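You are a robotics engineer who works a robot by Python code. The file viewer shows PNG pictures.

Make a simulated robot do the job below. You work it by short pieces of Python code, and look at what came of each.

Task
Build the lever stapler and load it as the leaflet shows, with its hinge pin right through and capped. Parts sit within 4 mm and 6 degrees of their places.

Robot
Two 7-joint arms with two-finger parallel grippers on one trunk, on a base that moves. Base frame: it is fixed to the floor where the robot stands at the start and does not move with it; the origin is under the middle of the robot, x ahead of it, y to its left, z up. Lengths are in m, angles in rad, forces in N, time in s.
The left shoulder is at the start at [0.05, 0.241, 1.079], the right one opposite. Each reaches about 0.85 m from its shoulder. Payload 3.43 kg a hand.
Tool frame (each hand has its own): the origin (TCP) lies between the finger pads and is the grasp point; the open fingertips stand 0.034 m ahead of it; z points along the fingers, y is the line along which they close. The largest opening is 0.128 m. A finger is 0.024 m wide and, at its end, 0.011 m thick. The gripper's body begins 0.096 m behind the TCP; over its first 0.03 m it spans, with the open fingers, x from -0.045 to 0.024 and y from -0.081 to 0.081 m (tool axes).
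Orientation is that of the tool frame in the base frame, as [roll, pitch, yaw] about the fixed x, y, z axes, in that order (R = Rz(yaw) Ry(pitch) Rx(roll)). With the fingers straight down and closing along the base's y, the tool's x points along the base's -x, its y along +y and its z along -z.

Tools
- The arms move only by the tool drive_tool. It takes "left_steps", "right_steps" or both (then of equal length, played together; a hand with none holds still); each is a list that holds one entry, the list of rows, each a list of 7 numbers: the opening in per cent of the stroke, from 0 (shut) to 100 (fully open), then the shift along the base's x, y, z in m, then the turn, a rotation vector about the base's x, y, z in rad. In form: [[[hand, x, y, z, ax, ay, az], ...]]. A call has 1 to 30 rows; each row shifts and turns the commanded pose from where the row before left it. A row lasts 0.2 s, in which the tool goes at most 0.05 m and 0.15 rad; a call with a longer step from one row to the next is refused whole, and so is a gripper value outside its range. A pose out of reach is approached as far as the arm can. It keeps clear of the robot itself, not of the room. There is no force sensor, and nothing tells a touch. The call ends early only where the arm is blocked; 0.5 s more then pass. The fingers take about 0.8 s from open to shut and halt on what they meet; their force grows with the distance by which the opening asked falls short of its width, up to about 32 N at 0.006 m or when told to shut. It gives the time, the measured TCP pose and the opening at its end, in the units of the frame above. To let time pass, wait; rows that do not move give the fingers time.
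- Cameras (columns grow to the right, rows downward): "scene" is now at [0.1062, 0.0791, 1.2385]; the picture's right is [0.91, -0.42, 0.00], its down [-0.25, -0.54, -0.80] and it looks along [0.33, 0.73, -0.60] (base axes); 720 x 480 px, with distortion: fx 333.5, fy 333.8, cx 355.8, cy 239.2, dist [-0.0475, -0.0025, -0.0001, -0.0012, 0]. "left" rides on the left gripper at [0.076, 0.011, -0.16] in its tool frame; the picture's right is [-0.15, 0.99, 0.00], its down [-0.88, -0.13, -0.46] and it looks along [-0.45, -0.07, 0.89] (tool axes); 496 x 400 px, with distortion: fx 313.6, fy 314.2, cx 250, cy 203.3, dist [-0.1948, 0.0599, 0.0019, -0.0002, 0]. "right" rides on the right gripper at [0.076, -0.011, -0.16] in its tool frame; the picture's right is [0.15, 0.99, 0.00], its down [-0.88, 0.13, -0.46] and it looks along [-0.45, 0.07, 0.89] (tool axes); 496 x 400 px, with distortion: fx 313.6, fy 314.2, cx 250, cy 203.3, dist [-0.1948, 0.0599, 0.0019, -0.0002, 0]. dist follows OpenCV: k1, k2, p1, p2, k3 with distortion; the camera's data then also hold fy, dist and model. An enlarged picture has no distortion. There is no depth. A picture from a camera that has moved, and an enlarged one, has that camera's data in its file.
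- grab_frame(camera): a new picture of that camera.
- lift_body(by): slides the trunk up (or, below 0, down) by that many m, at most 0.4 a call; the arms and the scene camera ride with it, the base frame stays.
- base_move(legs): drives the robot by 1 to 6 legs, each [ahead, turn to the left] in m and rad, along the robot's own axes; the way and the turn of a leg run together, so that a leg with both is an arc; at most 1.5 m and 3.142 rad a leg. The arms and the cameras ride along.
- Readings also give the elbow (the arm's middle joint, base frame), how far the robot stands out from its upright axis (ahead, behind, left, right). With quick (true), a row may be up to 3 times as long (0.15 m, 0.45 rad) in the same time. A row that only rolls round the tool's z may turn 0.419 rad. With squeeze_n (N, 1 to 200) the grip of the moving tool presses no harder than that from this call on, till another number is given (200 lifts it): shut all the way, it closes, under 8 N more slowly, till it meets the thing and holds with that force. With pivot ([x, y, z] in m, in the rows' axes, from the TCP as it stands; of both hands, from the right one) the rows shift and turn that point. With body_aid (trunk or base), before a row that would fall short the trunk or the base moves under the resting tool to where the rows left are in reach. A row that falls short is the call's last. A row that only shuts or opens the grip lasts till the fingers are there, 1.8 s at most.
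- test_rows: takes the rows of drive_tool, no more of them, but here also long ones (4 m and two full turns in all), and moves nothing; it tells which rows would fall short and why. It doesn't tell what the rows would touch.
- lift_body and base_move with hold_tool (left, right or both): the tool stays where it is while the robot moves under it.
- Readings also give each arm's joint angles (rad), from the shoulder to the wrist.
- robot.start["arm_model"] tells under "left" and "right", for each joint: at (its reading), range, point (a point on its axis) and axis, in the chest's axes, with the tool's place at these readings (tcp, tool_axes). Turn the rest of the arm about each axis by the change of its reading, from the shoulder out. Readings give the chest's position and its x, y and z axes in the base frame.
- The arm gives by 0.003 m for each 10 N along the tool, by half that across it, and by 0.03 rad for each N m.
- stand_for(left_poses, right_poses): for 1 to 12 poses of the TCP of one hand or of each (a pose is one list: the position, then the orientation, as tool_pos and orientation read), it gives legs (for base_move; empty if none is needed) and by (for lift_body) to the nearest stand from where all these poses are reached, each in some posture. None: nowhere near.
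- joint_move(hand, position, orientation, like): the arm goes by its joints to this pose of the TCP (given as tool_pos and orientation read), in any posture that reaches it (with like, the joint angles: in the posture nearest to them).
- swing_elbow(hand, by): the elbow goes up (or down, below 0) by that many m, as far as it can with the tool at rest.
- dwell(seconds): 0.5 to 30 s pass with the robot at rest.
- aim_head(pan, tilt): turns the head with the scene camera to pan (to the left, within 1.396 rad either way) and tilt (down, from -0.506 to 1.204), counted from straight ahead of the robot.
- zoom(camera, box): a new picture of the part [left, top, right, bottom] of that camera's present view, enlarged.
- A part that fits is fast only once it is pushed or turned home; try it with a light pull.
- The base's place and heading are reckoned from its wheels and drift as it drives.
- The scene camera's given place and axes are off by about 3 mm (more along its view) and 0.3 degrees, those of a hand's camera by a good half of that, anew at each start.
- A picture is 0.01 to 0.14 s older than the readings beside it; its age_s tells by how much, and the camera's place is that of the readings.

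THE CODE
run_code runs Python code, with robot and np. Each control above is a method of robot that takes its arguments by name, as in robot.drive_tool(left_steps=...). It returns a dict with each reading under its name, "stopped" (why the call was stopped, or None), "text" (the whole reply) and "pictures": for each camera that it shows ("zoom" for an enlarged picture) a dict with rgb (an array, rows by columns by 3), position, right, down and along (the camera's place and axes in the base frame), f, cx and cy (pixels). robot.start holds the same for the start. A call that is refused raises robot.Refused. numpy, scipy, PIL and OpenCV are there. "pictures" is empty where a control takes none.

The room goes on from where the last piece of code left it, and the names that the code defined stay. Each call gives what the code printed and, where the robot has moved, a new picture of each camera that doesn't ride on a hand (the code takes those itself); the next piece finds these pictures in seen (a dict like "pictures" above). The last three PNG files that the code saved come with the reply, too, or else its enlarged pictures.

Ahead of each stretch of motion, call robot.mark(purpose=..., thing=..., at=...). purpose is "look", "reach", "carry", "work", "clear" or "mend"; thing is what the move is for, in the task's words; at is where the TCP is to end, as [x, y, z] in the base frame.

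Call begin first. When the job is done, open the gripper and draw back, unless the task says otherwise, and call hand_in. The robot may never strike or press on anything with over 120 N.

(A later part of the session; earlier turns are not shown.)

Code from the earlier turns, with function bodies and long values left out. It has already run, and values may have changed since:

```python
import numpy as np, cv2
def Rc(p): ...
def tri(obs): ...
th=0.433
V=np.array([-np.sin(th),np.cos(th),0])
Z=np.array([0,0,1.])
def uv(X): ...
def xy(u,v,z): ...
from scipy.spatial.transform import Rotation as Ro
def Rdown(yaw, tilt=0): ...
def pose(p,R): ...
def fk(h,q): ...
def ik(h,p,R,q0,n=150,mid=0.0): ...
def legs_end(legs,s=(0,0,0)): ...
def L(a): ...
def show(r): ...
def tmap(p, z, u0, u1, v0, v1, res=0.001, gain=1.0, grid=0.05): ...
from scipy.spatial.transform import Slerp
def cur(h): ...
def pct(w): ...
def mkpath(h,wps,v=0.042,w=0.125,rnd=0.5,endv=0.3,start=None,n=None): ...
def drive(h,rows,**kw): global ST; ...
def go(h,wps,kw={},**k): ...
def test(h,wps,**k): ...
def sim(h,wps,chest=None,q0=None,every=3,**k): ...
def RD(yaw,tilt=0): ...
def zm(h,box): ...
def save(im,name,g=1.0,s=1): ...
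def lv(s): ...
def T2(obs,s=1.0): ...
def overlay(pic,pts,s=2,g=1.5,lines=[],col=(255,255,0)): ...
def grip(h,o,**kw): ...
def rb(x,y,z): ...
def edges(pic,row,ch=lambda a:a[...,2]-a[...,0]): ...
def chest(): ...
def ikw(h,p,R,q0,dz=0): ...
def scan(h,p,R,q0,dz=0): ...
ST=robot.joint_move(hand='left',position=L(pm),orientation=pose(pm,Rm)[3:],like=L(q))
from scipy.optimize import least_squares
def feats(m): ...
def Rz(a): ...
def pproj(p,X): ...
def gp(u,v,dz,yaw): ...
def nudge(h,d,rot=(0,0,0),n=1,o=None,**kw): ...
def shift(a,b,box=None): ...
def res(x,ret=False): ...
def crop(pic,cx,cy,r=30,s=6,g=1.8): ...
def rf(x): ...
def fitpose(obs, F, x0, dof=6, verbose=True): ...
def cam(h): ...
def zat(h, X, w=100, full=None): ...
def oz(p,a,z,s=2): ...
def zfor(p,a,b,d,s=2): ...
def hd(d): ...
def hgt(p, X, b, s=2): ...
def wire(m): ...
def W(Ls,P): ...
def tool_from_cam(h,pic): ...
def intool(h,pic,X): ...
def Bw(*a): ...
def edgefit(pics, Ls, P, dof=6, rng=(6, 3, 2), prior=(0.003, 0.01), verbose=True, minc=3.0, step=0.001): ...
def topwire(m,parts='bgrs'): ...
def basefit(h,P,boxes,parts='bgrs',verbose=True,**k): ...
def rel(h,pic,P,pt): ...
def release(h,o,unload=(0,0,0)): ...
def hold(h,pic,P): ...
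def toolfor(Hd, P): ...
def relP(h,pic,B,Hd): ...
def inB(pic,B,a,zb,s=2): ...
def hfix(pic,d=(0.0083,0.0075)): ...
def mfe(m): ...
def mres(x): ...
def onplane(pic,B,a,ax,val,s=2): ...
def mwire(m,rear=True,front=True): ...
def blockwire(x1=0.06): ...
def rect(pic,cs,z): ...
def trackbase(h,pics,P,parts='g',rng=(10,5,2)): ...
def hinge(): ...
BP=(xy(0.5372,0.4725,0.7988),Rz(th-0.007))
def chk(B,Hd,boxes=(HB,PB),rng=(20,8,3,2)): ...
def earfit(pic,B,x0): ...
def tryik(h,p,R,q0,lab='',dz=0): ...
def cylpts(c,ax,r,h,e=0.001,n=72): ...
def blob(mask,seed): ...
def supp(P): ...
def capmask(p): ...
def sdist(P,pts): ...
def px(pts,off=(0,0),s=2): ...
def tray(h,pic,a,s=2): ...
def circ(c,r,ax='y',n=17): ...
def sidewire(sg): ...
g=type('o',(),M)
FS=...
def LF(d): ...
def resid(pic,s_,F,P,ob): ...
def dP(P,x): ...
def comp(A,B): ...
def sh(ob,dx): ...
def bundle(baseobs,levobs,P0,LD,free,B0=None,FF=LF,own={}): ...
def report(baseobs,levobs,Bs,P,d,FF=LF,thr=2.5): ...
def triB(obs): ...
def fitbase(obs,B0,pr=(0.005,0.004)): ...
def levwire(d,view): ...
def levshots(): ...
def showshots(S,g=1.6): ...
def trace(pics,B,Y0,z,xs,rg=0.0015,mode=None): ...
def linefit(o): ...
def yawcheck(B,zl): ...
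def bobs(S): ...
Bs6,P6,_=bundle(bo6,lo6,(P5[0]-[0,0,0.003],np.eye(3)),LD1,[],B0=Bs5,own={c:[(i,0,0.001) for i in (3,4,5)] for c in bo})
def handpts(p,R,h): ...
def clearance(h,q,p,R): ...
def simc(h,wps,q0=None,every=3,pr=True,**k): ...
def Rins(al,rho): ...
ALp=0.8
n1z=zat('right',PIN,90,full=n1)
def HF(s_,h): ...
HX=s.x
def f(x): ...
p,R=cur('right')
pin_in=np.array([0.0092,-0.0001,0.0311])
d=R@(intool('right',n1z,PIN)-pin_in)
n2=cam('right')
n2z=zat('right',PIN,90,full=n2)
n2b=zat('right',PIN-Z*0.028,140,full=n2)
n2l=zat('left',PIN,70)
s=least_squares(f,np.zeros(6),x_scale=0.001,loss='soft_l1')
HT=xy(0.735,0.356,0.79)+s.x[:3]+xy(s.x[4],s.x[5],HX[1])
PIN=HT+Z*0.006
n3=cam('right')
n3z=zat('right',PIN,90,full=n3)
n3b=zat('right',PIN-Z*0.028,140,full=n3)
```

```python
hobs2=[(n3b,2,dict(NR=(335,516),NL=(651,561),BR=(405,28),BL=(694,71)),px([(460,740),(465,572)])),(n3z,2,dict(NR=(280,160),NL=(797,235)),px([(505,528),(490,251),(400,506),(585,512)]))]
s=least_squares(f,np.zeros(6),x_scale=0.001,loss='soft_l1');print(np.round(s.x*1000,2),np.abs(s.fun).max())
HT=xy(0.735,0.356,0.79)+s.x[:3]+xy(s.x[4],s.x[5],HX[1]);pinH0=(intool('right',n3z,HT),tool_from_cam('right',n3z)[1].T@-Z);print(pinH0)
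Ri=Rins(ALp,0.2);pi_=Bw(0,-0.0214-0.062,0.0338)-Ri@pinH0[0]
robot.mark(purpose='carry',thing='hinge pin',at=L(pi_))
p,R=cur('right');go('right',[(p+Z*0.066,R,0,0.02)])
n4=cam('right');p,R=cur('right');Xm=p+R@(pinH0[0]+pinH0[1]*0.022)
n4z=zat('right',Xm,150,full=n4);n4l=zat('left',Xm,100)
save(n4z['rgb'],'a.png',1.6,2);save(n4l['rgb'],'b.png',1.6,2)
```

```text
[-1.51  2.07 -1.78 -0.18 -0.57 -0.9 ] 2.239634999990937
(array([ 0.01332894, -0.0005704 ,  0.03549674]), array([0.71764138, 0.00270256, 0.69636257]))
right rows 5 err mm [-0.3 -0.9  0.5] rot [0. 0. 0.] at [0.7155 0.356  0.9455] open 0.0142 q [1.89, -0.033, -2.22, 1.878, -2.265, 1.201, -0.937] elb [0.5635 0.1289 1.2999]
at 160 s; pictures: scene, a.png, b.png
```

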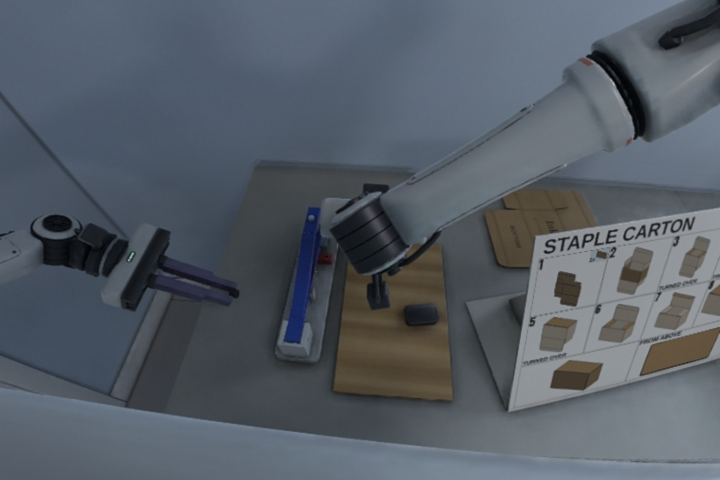

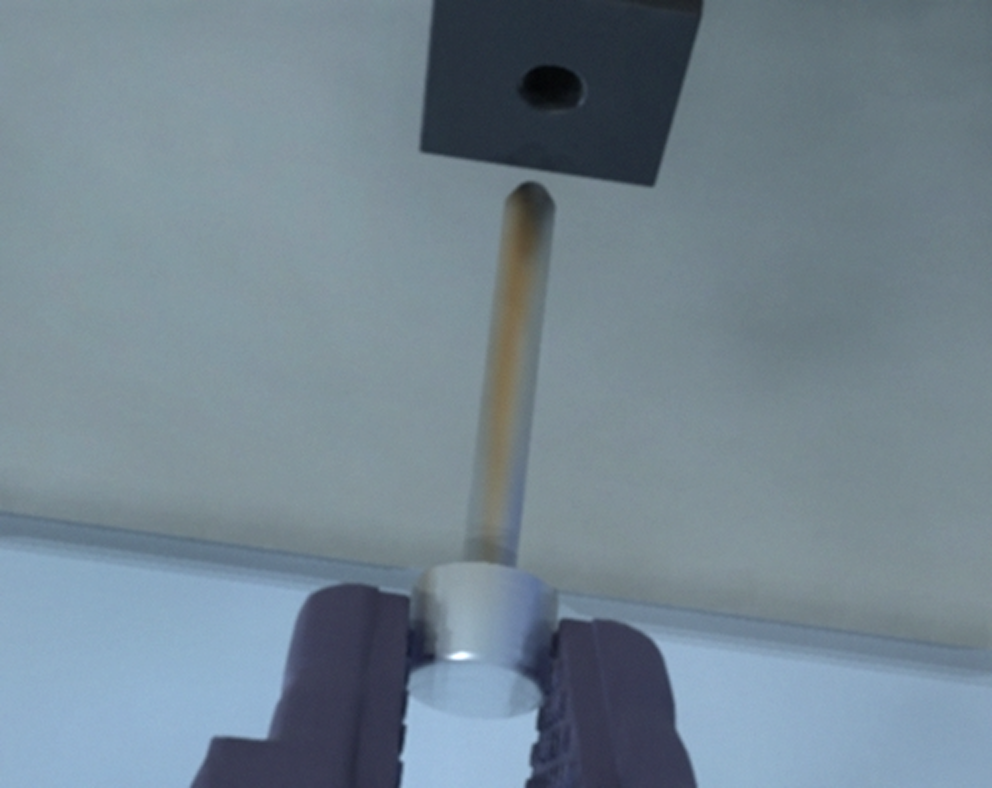

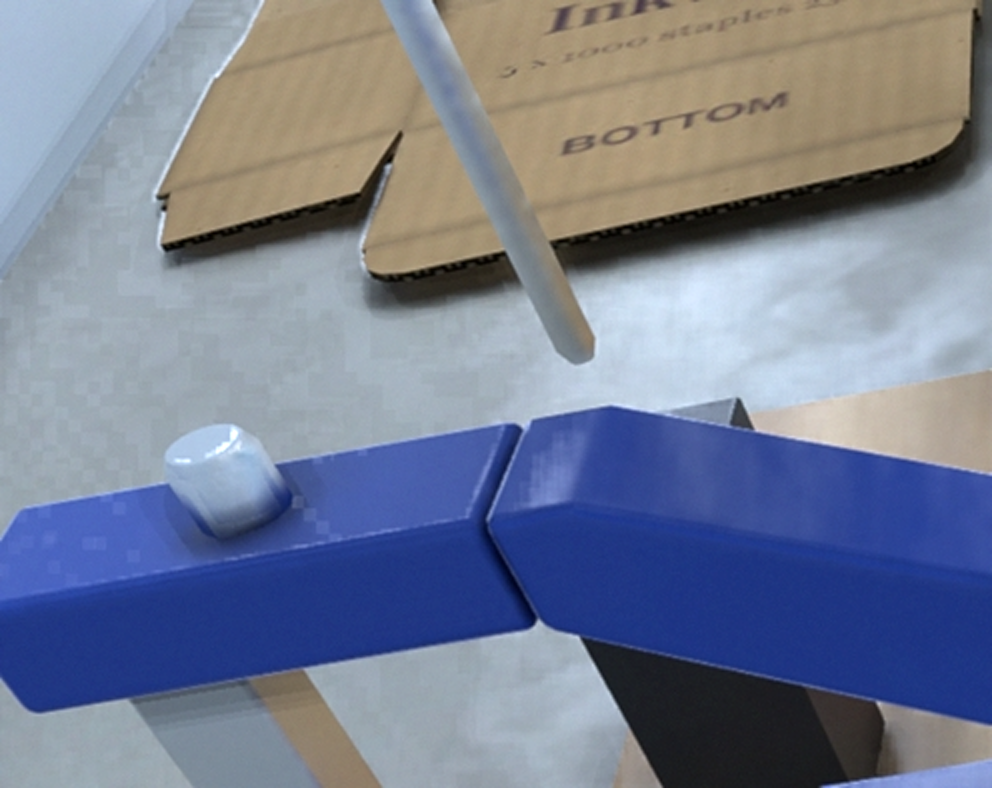

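```python
def pinpts(o,ax,Lp,r=0.003,rt=0.0016,lt=0.003,n=36,head=False):
    ax=np.array(ax)/np.linalg.norm(ax);a=np.cross(ax,[0.3,0.5,0.81]);a/=np.linalg.norm(a);b=np.cross(ax,a);t=np.linspace(0,2*np.pi,n+1);ring=np.cos(t)[:,None]*a+np.sin(t)[:,None]*b
    return np.array([o+ring*rr+ax*z for rr,z in ((r,0),(r,Lp-lt),(rt,Lp))])
def intoolpic(h,pic):
    p,R=tool_from_cam(h,pic);q=dict(pic);q['position']=R.T@(pic['position']-p)
    for k in ('right','down','along'): q[k]=R.T@np.array(pic[k])
    return q
def inbasepic(pic,B):
    q=dict(pic);q['position']=B[1].T@(pic['position']-B[0])
    for k in ('right','down','along'): q[k]=B[1].T@np.array(pic[k])
    return q
n4t=zat('right',p+R@(pinH0[0]+pinH0[1]*0.045),83,full=n4);save(n4t['rgb'],'a.png',1.7,2)
pt,Rt=tool_from_cam('right',n4z);tz=intoolpic('right',n4z);lb=inbasepic(n4l,Bs6['left']);Btrue=(Bs6['left'][0],Rz(th-0.008))
def f(x):
    o=pinH0[0]+x[:3];ax=Ro.from_rotvec([0,x[3],0]).apply(pinH0[1])+[0,x[4],0];P=pinpts(o,ax,x[5],r=x[6]).reshape(-1,3)
    out=list(sdist(pproj(tz,P),px([(531,181),(505,208),(555,208),(464,560),(517,560),(484,390),(536,390)])))
    out+=list(sdist(pproj(tz,cylpts(o,-ax,HX[3],HX[4]).reshape(-1,3)),px([(485,562),(478,717),(420,580),(548,590),(412,693),(538,703)])))
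    Pw=(P@Rt.T+pt+x[7:10]-Btrue[0])@Btrue[1]
    out+=list(sdist(pproj(lb,Pw),px([(383,0),(556,349),(432,0),(595,338),(583,362),(470,178),(514,170)])))
    return np.r_[out,x[:3]/0.0007,x[3:5]/0.03,x[7:10]/0.004]
s=least_squares(f,[0,0,0,0,0,0.052,0.003,0,0,0],x_scale=0.001,loss='soft_l1');x=s.x;print(np.round(x*1000,2),np.round(s.fun,1))
ax=Ro.from_rotvec([0,x[3],0]).apply(pinH0[1])+[0,x[4],0];pinH=(pinH0[0]+x[:3],ax/np.linalg.norm(ax));Lp=x[5];rp=x[6];print(pinH,Lp,uv(Rt@pinH[1]))
```

```text
[-0.1   0.3   0.78 -4.72 -0.1  51.43  2.84  1.06  1.65 -0.72] [-0.3  0.5  0.5 -0.5 -0.  -0.2 -0.4 -0.8 -0.6 -1.3 -2.4 -1.2 -2.3 -0.5  1.5  0.1  0.9 -0.6  0.2 -0.3 -0.1  0.4  1.1 -0.2 -0.   0.3  0.4 -0.2]
(array([ 0.01322413, -0.00026807,  0.03627639]), array([0.71436857, 0.00260071, 0.69976481])) 0.05142859232828432 [ 0.0036 -0.0007 -1.    ]
at 160 s; pictures: a.png
```

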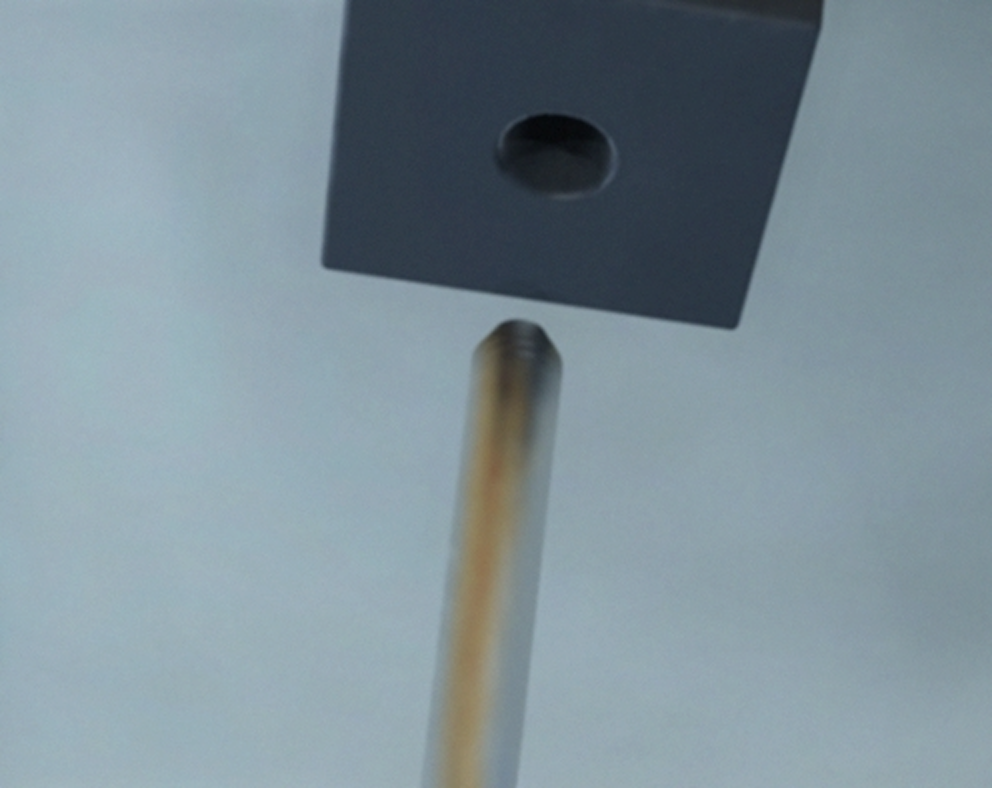

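```python
Lp=0.0517
def Rpin(rho):
    R=Rins(ALp,rho);a=R@pinH[1];b=Rz(th-0.008)@np.array([0,1.,0]);c=np.cross(a,b);return Ro.from_rotvec(c/np.linalg.norm(c)*np.arcsin(np.linalg.norm(c))).as_matrix()@R
Ri=Rpin(0.2);HOLE=xy(0.5358,0.4718-0.0214,0.8335)
tipH=pinH[0]+pinH[1]*Lp
pi_=HOLE-V*0.009-Ri@tipH;print(uv(pi_))
p0,R0=cur('right');sl=Slerp([0,1],Ro.from_matrix([R0,Ri]))
wps=[(xy(0.62,0.352,0.935),sl(0.5).as_matrix()),(pi_+xy(0.012,-0.006,0.018),sl(0.93).as_matrix()),(pi_,Ri)]
rows,Pk,Rk=mkpath('right',wps);print([tuple(np.round(uv(p+R.apply(tipH)),3).tolist()) for p,R in list(zip(Pk,Rk))[::2]])
simc('right',wps+[(pi_+V*0.06,Ri)],every=2);test('right',wps+[(pi_+V*0.06,Ri)])
```

```text
[0.5321 0.3549 0.8499]
[(0.732, 0.356, 0.859), (0.706, 0.364, 0.856), (0.674, 0.376, 0.856), (0.644, 0.389, 0.858), (0.617, 0.402, 0.864), (0.593, 0.413, 0.861), (0.573, 0.422, 0.854), (0.556, 0.43, 0.849), (0.542, 0.436, 0.842), (0.536, 0.441, 0.834)]
2 tcp [0.7  0.36 0.94] elb [0.57 0.11 1.3 ] wr [0.55 0.35 1.12] [ 1.88  0.04 -2.16  1.92 -2.2   1.18 -0.86] [0.132 0.101 0.99 ] e0.000
4 tcp [0.67 0.35 0.94] elb [0.57 0.08 1.29] wr [0.55 0.34 1.14] [ 1.85  0.13 -2.09  1.97 -2.12  1.14 -0.76] [0.128 0.083 0.987] e0.000
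6 tcp [0.65 0.35 0.94] elb [0.57 0.05 1.28] wr [0.54 0.32 1.15] [ 1.81  0.23 -2.03  2.02 -2.07  1.09 -0.64] [0.12  0.073 0.985] e0.000
8 tcp [0.63 0.35 0.94] elb [0.56 0.02 1.26] wr [0.54 0.3  1.15] [ 1.75  0.33 -1.98  2.08 -2.05  1.03 -0.52] [0.108 0.072 0.984] e0.000
10 tcp [0.6  0.35 0.92] elb [ 0.55 -0.01  1.23] wr [0.54 0.27 1.13] [ 1.66  0.44 -1.96  2.13 -2.08  0.94 -0.38] [0.086 0.076 0.966] e0.000
12 tcp [0.58 0.35 0.9 ] elb [ 0.54 -0.04  1.2 ] wr [0.53 0.24 1.11] [ 1.54  0.55 -1.95  2.17 -2.17  0.83 -0.24] [0.062 0.084 0.936] e0.000
14 tcp [0.56 0.35 0.88] elb [ 0.52 -0.07  1.16] wr [0.52 0.22 1.07] [ 1.39  0.65 -1.93  2.2  -2.28  0.71 -0.1 ] [0.049 0.082 0.908] e0.000
16 tcp [0.54 0.35 0.86] elb [ 0.49 -0.09  1.12] wr [0.5  0.19 1.03] [ 1.19  0.74 -1.88  2.19 -2.42  0.57  0.05] [0.043 0.082 0.879] e0.000
18 tcp [0.53 0.4  0.85] elb [ 0.5  -0.06  1.08] wr [0.5  0.24 1.02] [ 1.07  0.6  -1.81  2.12 -2.52  0.63  0.17] [0.044 0.13  0.868] e0.000
19 tcp [0.53 0.41 0.85] elb [ 0.5  -0.04  1.08] wr [0.5  0.25 1.02] [ 1.07  0.55 -1.79  2.1  -2.53  0.65  0.18] [0.043 0.142 0.868] e0.000
 rows 19 min clear [0.043 0.072 0.868] emax 0.0000 q [ 1.07  0.55 -1.79  2.1  -2.53  0.65  0.18] elb [ 0.5  -0.04  1.08]
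19 every row is in reach
at 160 s; pictures: scene
```

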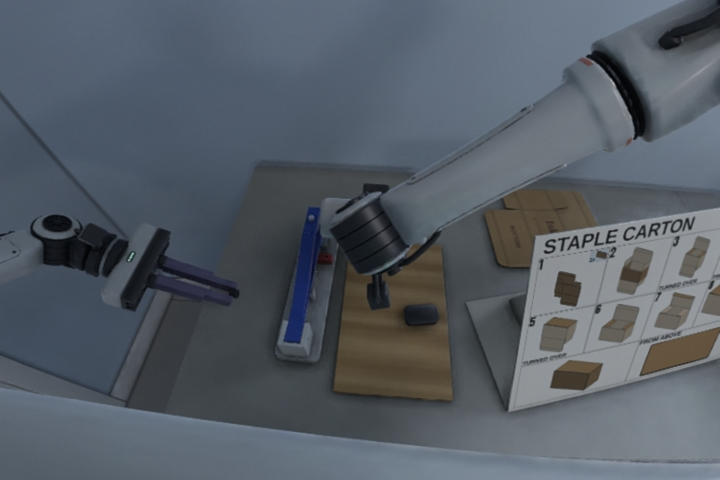

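```python
rows,Pk,Rk=mkpath('right',wps);print(len(rows))
drive('right',rows[:12])
q=np.array(ST['right_joint angles']);print(q,uv(ST['right_elbow']),np.round(clearance('right',q,*cur('right')),3))
c,A=chest();m=9
for i in range(13,len(Pk)):
    q,e=ik('right',A.T@(Pk[i]-c),A.T@Rk[i].as_matrix(),q);m=min(m,clearance('right',q,Pk[i],Rk[i].as_matrix())[0])
print('ahead',m)
if m>0.03:
    drive('right',rows[12:]);q=np.array(ST['right_joint angles']);print(q,uv(ST['right_elbow']),np.round(clearance('right',q,*cur('right')),3),uv(cur('right')[0]))
def pinshots():
    f_=cam('right');return zat('right',HOLE-V*0.004,100,full=f_),zat('scene',HOLE-V*0.012,70),zat('left',HOLE-V*0.012,110),f_
T1=pinshots();save(np.hstack([T1[3]['rgb'][:394],T1[0]['rgb'][:394]]),'a.png',1.5,1.5);save(T1[1]['rgb'],'b.png',1.6,2);save(T1[2]['rgb'],'c.png',1.6,2)
```

```text
18
[ 1.532  0.529 -1.929  2.166 -2.168  0.864 -0.265] [ 0.5421 -0.0378  1.198 ] [0.064 0.085 0.939]
ahead 0.04127947359588875
[ 1.075  0.749 -1.834  2.168 -2.492  0.548  0.075] [ 0.4758 -0.0938  1.1011] [0.042 0.085 0.868] [0.5322 0.3565 0.8492]
at 164 s; pictures: scene, a.png, b.png, c.png
```

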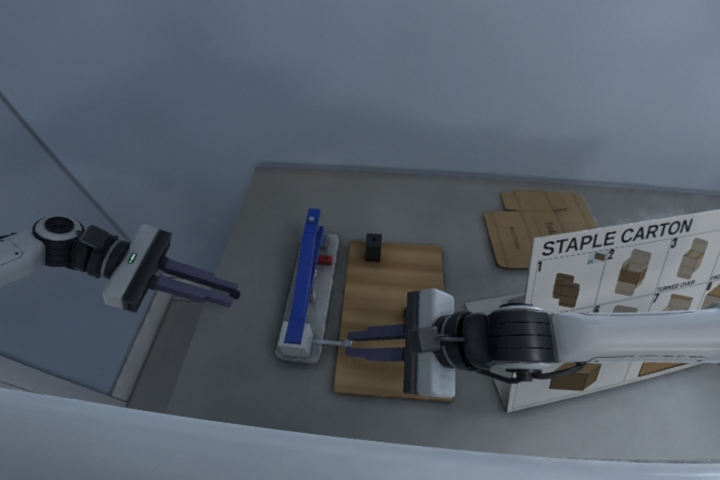

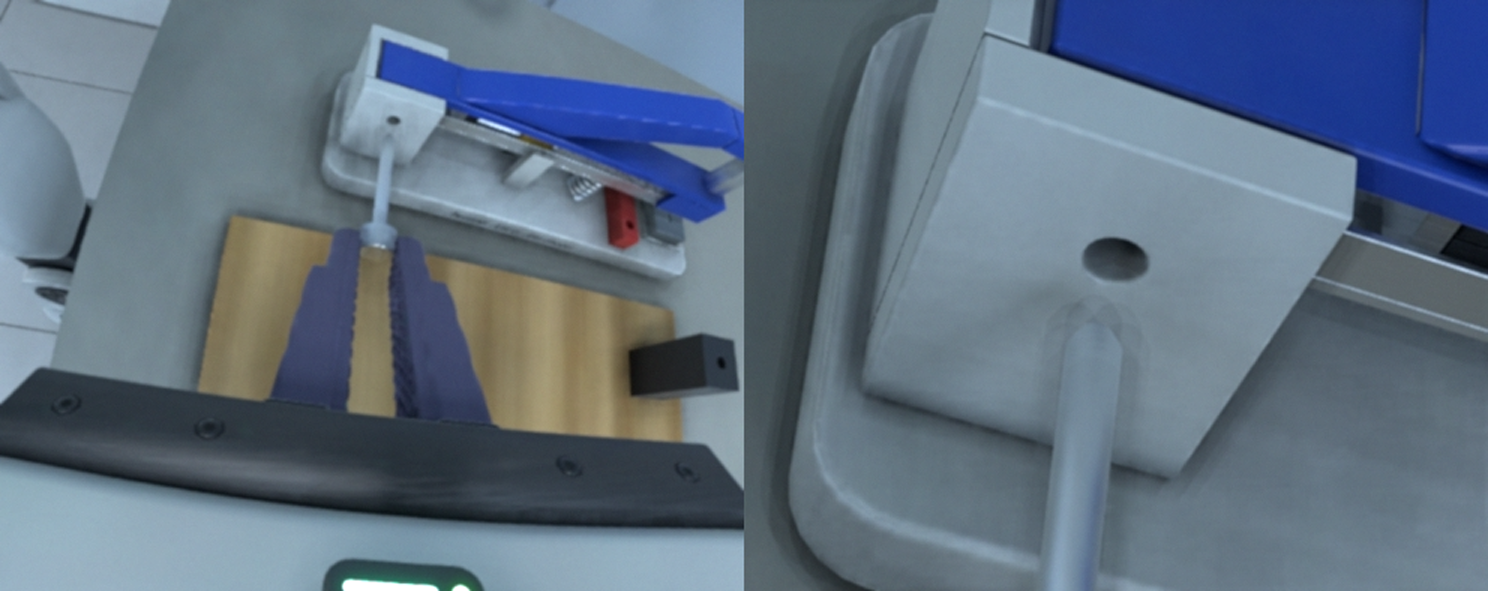

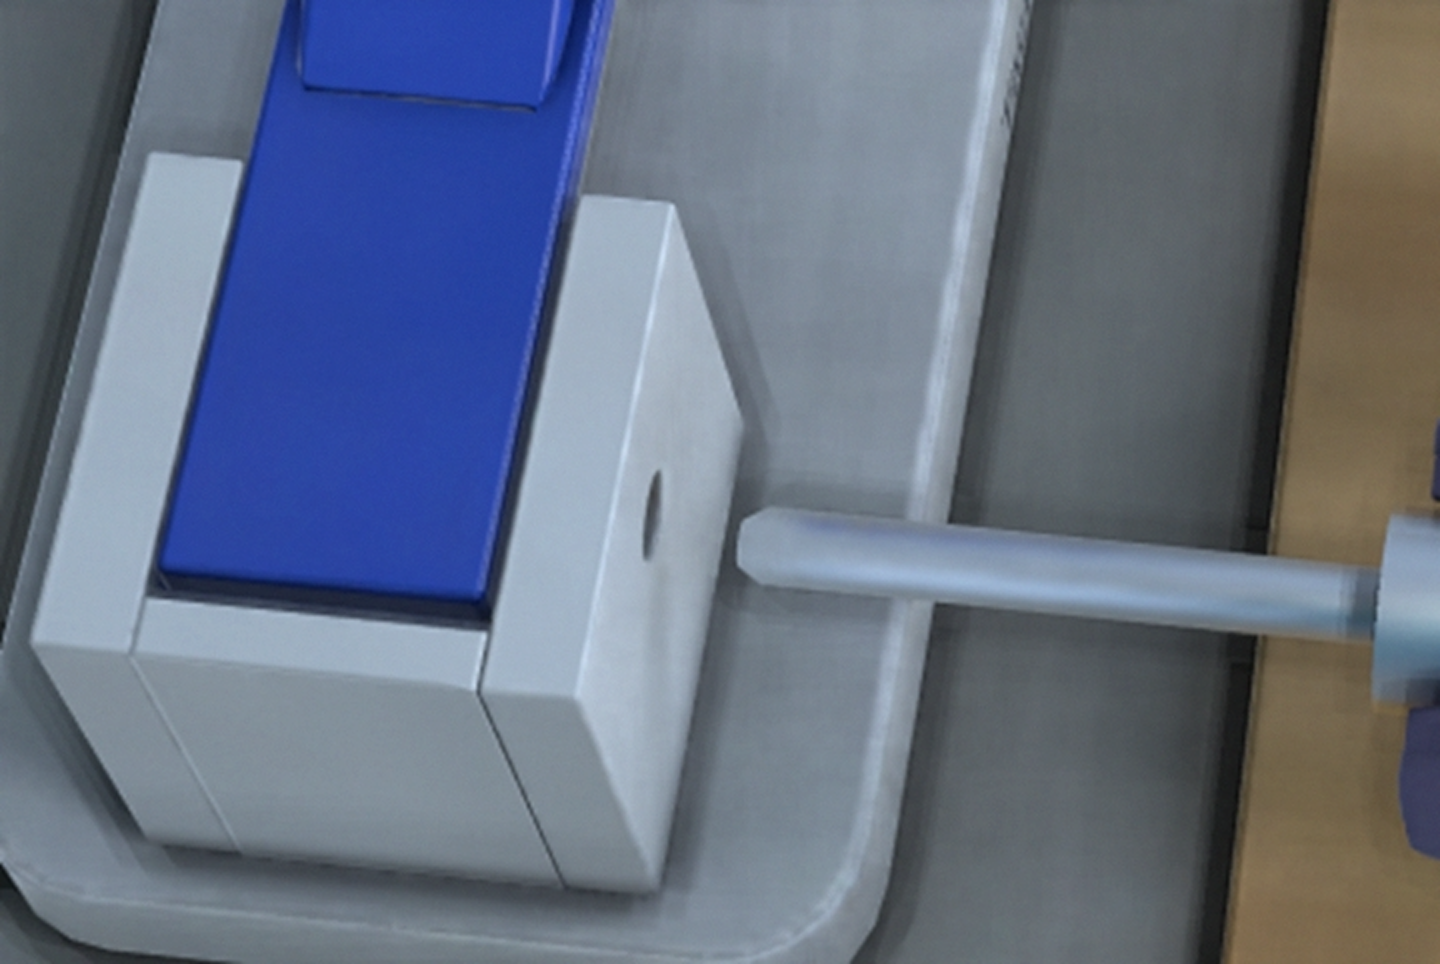

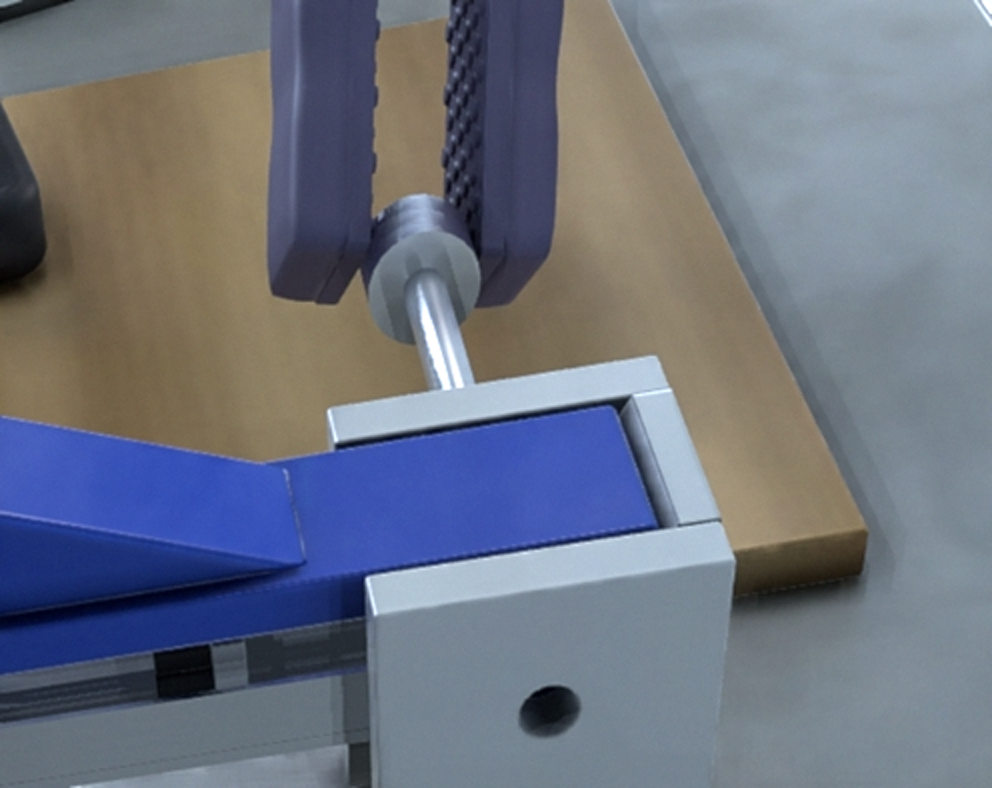

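```python
f_=T1[3];t1b=zat('right',Bw(0,-0.02,0.03),150,full=f_);t1f=zat('right',Bw(0.195,-0.02,0.01),100,full=f_);t1g=zat('right',Bw(0.087,-0.014,0.018),83,full=f_);t1p=zat('right',HOLE-V*0.058,83,full=f_)
save(t1b['rgb'],'a.png',1.6,2);save(np.hstack([t1f['rgb'][:394],t1g['rgb'][:394]]),'b.png',1.6,1.5);save(t1p['rgb'],'c.png',1.6,2)
```

```text
at 164 s; pictures: a.png, b.png, c.png
```

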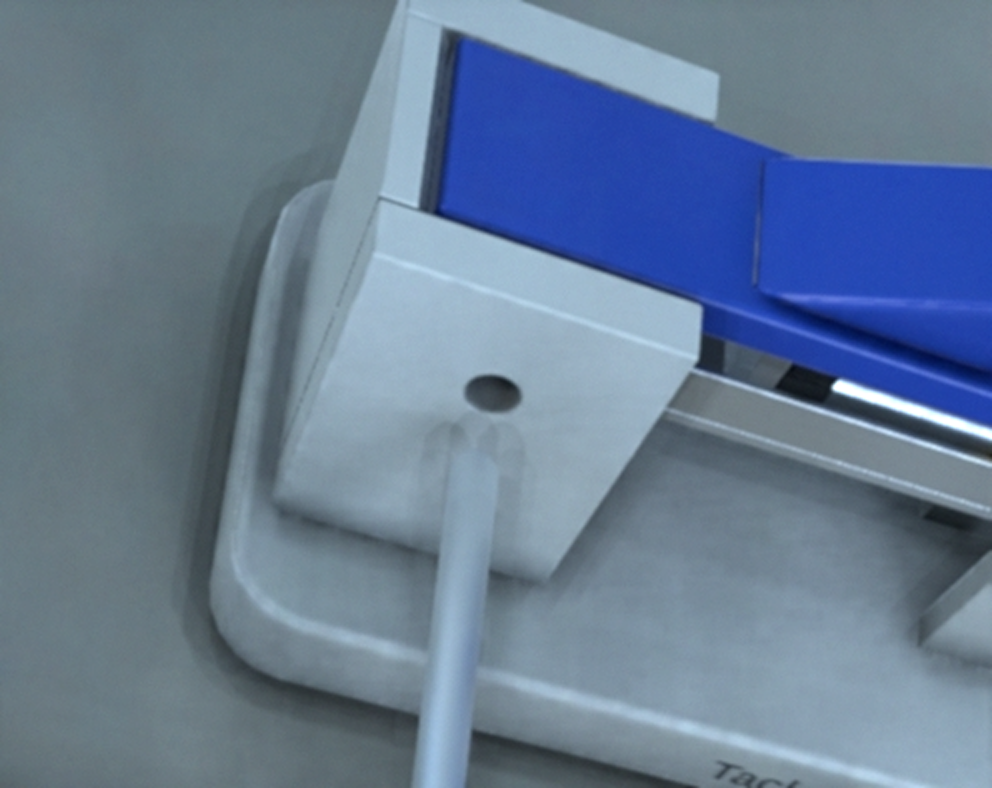

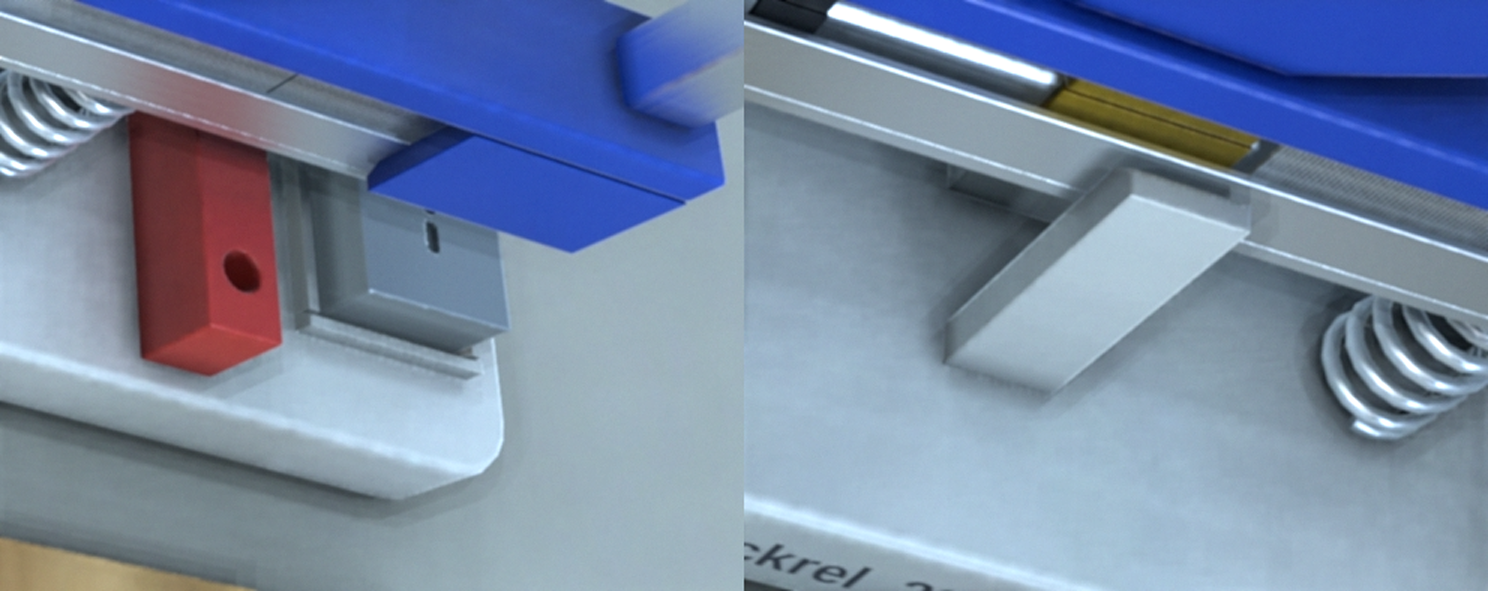

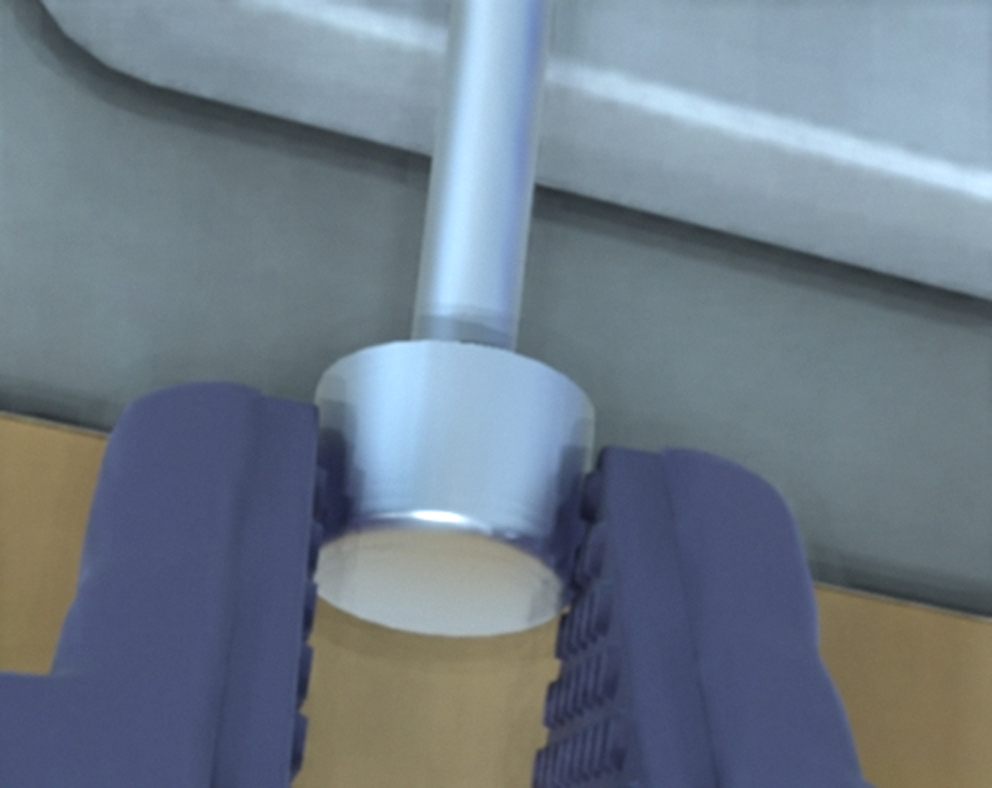

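```python
FS.update(GRb0=(g.g0,-g.go,0),GRb1=(g.g1,-g.go,0))
def pinbundle(bo,po,B0,o0,a0=(0,1,0),rsig={},Lp=0.0517,verbose=True,own=None):
    cams=list(bo);nb=6*len(cams)
    def un(x):
        ax=np.array(a0)+[x[nb+3],0,x[nb+4]];return {c:dP(B0[c],x[6*i:6*i+6]) for i,c in enumerate(cams)},o0+x[nb:nb+3],ax/np.linalg.norm(ax),Lp+x[nb+5],0.0029+x[nb+6]
    def f(x):
        Bs,o,ax,L_,r_=un(x);out=[];sh_=pinpts(o,ax,L_,r=r_).reshape(-1,3);hd_=cylpts(o,-ax,0.00795,0.0119,e=0.0007,n=48).reshape(-1,3)
        for i,c in enumerate(cams):
            for p,s_,ob in bo[c]: out+=resid(p,s_,FS,Bs[c],ob)
            for p,kind,pts in po.get(c,[]): out+=list(sdist(pproj(p,(sh_ if kind=='s' else hd_)@Bs[c][1].T+Bs[c][0]),pts))
            out+=list(x[6*i:6*i+3]/0.004)+list(x[6*i+3:6*i+6]/rsig.get(c,0.001))
        return np.r_[out,x[nb:nb+3]/0.02,x[nb+3:nb+5]/0.03,x[nb+5]/0.0005,x[nb+6]/0.0002]
    s=least_squares(f,np.zeros(nb+7),loss='soft_l1',f_scale=1.5,x_scale=0.001);Bs,o,ax,L_,r_=un(s.x)
    sd=np.sqrt(np.diag(np.linalg.inv(s.jac.T@s.jac)))*1.2
    for c in cams: print(c,'base',uv(Bs[c][0]),np.round(Ro.from_matrix(Rz(-th)@Bs[c][1]).as_rotvec(),4))
    print('head',np.round(o*1000,2),'tip',np.round((o+ax*L_)*1000,2),'ax',np.round(ax,4),'L',round(L_*1000,2),'r',round(r_*1000,2),'sd',np.round(sd[nb:]*1000,2),'rms',round(np.sqrt(np.mean(s.fun**2)),2),'max',round(np.abs(s.fun).max(),1))
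    return Bs,o,ax,L_
bo={'right':[(T1[0],1.5,sh(dict(TRR=(979,98),TFR=(1353,219),IFR=(1358,157),IRR=(986,34),HRo=(1115.5,259),BRR=(863,390),BFR=(1175,479)),744)),
             (t1b,2,dict(TRR=(374,254),TFR=(698,359),IFR=(702,306),IRR=(380,198),TFL=(720,74),IFL=(716,123),IRL=(407,11),HRo=(493.5,393.5),BRR=(273,504),BFR=(546,581))),
             (t1f,1.5,dict(R0R=(310,323),R1R=(483,371))),(t1g,1.5,sh(dict(GR0=(1130,195),GR1=(1249,234),GRb0=(945,362),GRb1=(1049,396)),744))],
    'head':[(T1[1],2,dict(TRL=(29,643),TRR=(578,698),TFR=(672,202),IFR=(581,195),TFL=(148,152),IFL=(244,160),BFR=(744,421),HRo=(652.5,515),IRL=(131,652),IRR=(479,692),BRR=(657,895),BRL=(146,843)))],
    'left':[(T1[2],2,dict(TFL=(372,616),TRL=(735,560),HLo=(549.5,711),TFR=(327,407),IFL=(365,577),TRR=(657,355),IRR=(669,389),IRL=(722,521)))]}
po={'right':[(T1[0],'s',px([(1097,318),(1062,352),(1122,357),(1038,590),(1099,590)],(-744,0),1.5)),(t1p,'s',px([(452,0),(549,0),(412,338),(516,348)])),(t1p,'h',px([(430,340),(316,395),(596,420),(460,636),(550,374)]))],
    'head':[(T1[1],'s',px([(737,545),(775,508),(1370,567),(770,585),(1365,642),(1050,535),(1050,612)])),(T1[1],'h',px([(1372,660),(1395,517),(1385,702)]))],
    'left':[(T1[2],'s',px([(406,305),(429,389),(444,285),(475,381)])),(T1[2],'h',px([(369,290),(481,280),(415,344),(420,194)]))]}
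B0={'right':(BP[0],Rz(th-0.008)),'head':Bs6['head'],'left':Bs6['left']}
Bp,o_,ax_,L_=pinbundle(bo,po,B0,np.array([0,-0.08,0.034]),rsig={'right':0.005})
# cross-check from the pin's known place in the hand
pt,Rt=tool_from_cam('right',T1[0]);B=Bp['right'];print('by hand: head',np.round(B[1].T@(pt+Rt@pinH[0]-B[0])*1000,2),'tip',np.round(B[1].T@(pt+Rt@tipH-B[0])*1000,2))
print('hole by right',onplane(T1[0],B,(1115.5-744,259),1,-g.wb,1.5),'by head',onplane(T1[1],Bp['head'],(652.5,515),1,-g.wb),'far by left',onplane(T1[2],Bp['left'],(549.5,711),1,g.wb))
```

```text
right base [0.5358 0.4736 0.8005] [-0.0002  0.003  -0.0093]
head base [0.5348 0.4657 0.7917] [-0.0106  0.008  -0.0105]
left base [0.5365 0.473  0.7972] [ 0.0031  0.0048 -0.0087]
head [ -0.54 -80.26  30.35] tip [ -0.64 -28.23  30.87] ax [-0.0019  0.9999  0.01  ] L 52.04 r 2.94 sd [0.11 0.18 0.22 2.89 7.39 0.26 0.06] rms 0.96 max 4.5
by hand: head [ -0.55 -80.54  31.53] tip [ -0.41 -28.85  31.34]
hole by right [ -0.18 -21.42  33.7 ] by head [ -0.23 -21.42  33.9 ] far by left [-0.16 21.42 33.74]
at 164 s; pictures: none, as the robot has not moved
```

```python
robot.mark(purpose='work',thing='hinge pin',at=L(cur('right')[0]+xy(0.0008,0.059,0.0028)))
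nudge('right',(0.0004,0.0045,0.0028),n=2)
T2_=pinshots();save(T2_[0]['rgb'],'a.png',1.5,2);save(T2_[1]['rgb'],'b.png',1.6,2);save(T2_[2]['rgb'],'c.png',1.6,2)
```

```text
right moved mm [-1.7  5.2  2.2] rot [ 0.0022 -0.0011  0.0016] at [0.5305 0.3617 0.8514] open 0.0142
at 165 s; pictures: scene, a.png, b.png, c.png
```

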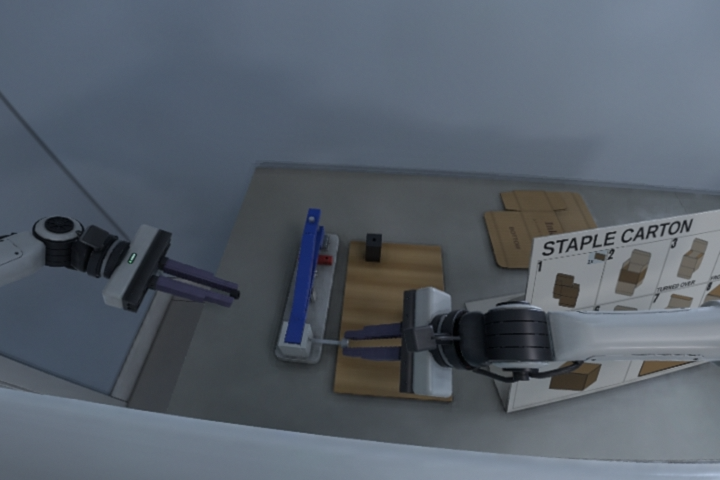

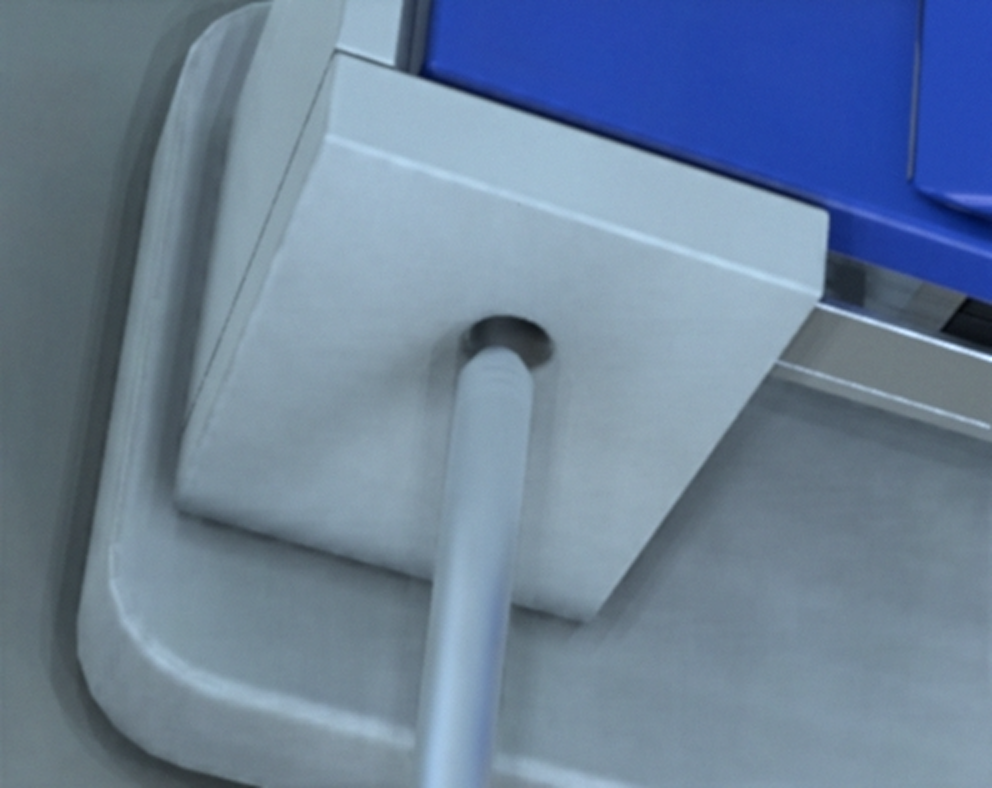

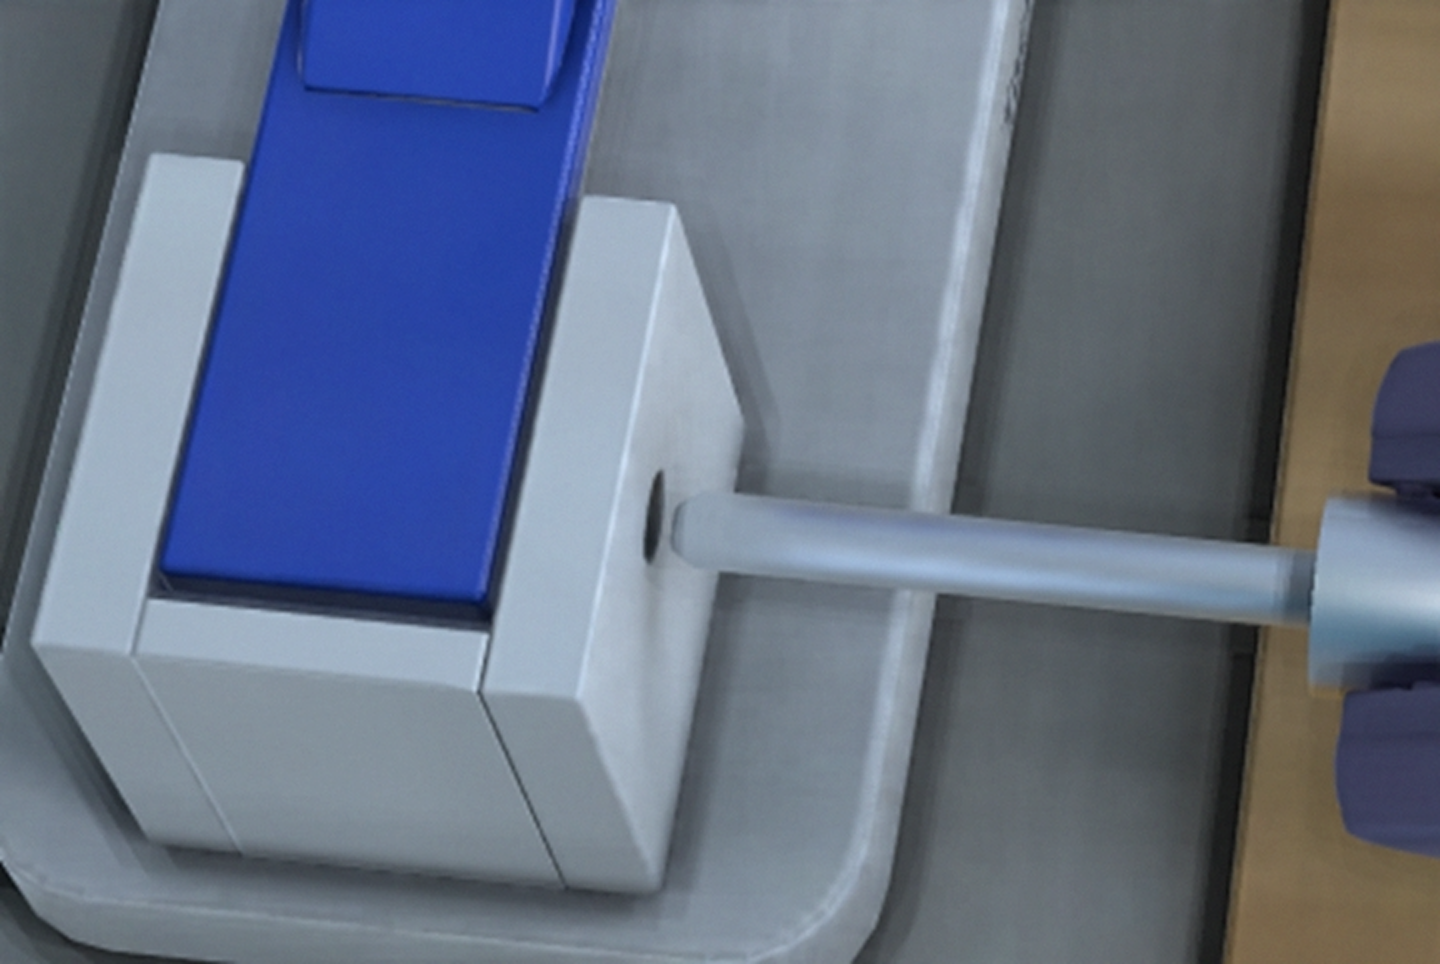

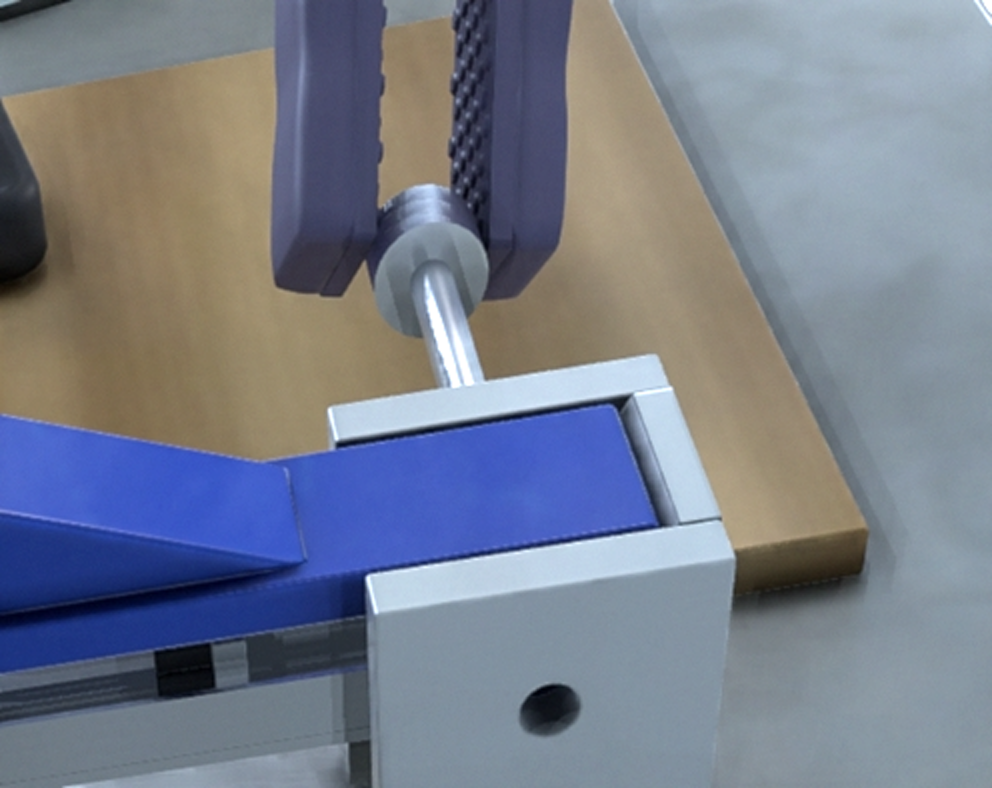

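```python
T=T2_
bo={'right':[(T[0],2,dict(TRR=(327,136),TFR=(823,297),IFR=(830,211),IRR=(336,51),HRo=(508,344),BRR=(174,508),BFR=(590,624)))],
    'head':[(T[1],2,dict(TRL=(30,644),TRR=(580,699),TFR=(673,203),IFR=(583,196),TFL=(149,153),IFL=(246,161),BFR=(746,422),HRo=(654,516),IRL=(132,653),IRR=(480,693),BRR=(658,896),BRL=(148,844)))],
    'left':[(T[2],2,dict(TFL=(373,614),TRL=(735,558),HLo=(550,709),TFR=(328,406),IFL=(366,575),TRR=(657,353),IRR=(669,387),IRL=(722,519)))]}
po={'right':[(T[0],'s',px([(497,346),(458,378),(533,383),(420,787),(487,787)]))],
    'head':[(T[1],'s',px([(671,530),(735,494),(1310,551),(725,573),(1305,625),(1050,526),(1050,602)])),(T[1],'h',px([(1309,640),(1332,497),(1322,684)]))],
    'left':[(T[2],'s',px([(413,297),(438,386),(451,277),(485,378)])),(T[2],'h',px([(374,281),(489,271),(421,336),(428,184)]))]}
Bp,o_,ax_,L_=pinbundle(bo,po,Bp,o_+[0,0.0045,0.003],Lp=0.052)
pt,Rt=tool_from_cam('right',T[0]);B=Bp['right'];print('by hand: head',np.round(B[1].T@(pt+Rt@pinH[0]-B[0])*1000,2),'tip',np.round(B[1].T@(pt+Rt@tipH-B[0])*1000,2))
```

```text
right base [0.5368 0.4733 0.801 ] [-0.0002  0.003  -0.0096]
head base [0.5347 0.4658 0.7917] [-0.0102  0.0082 -0.011 ]
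left base [0.5364 0.4725 0.7969] [ 0.0032  0.0048 -0.0087]
head [ -0.85 -75.43  33.79] tip [ -0.79 -23.18  33.87] ax [0.001  1.     0.0015] L 52.25 r 2.84 sd [0.13 0.22 0.25 3.46 8.1  0.28 0.07] rms 0.94 max 4.6
by hand: head [ -0.73 -74.8   34.36] tip [ -0.67 -23.1   34.1 ]
at 165 s; pictures: none, as the robot has not moved
```

```python
p0,_=cur('right')
drive('right',[[0.0]+L(xy(0.0006,0.002,0))+[0,0,0]]+[[0.0]+L(xy(0.00004,0.0045,0))+[0,0,0]]*3)
print(np.round(uv(cur('right')[0]-p0)*1000,1),ST['right_opening'])
T3=pinshots();save(T3[0]['rgb'],'a.png',1.5,2);save(T3[1]['rgb'],'b.png',1.6,2);save(T3[2]['rgb'],'c.png',1.6,2)
```

```text
[ 1.6 16.9 -0.8] 0.0142
at 166 s; pictures: scene, a.png, b.png, c.png
```

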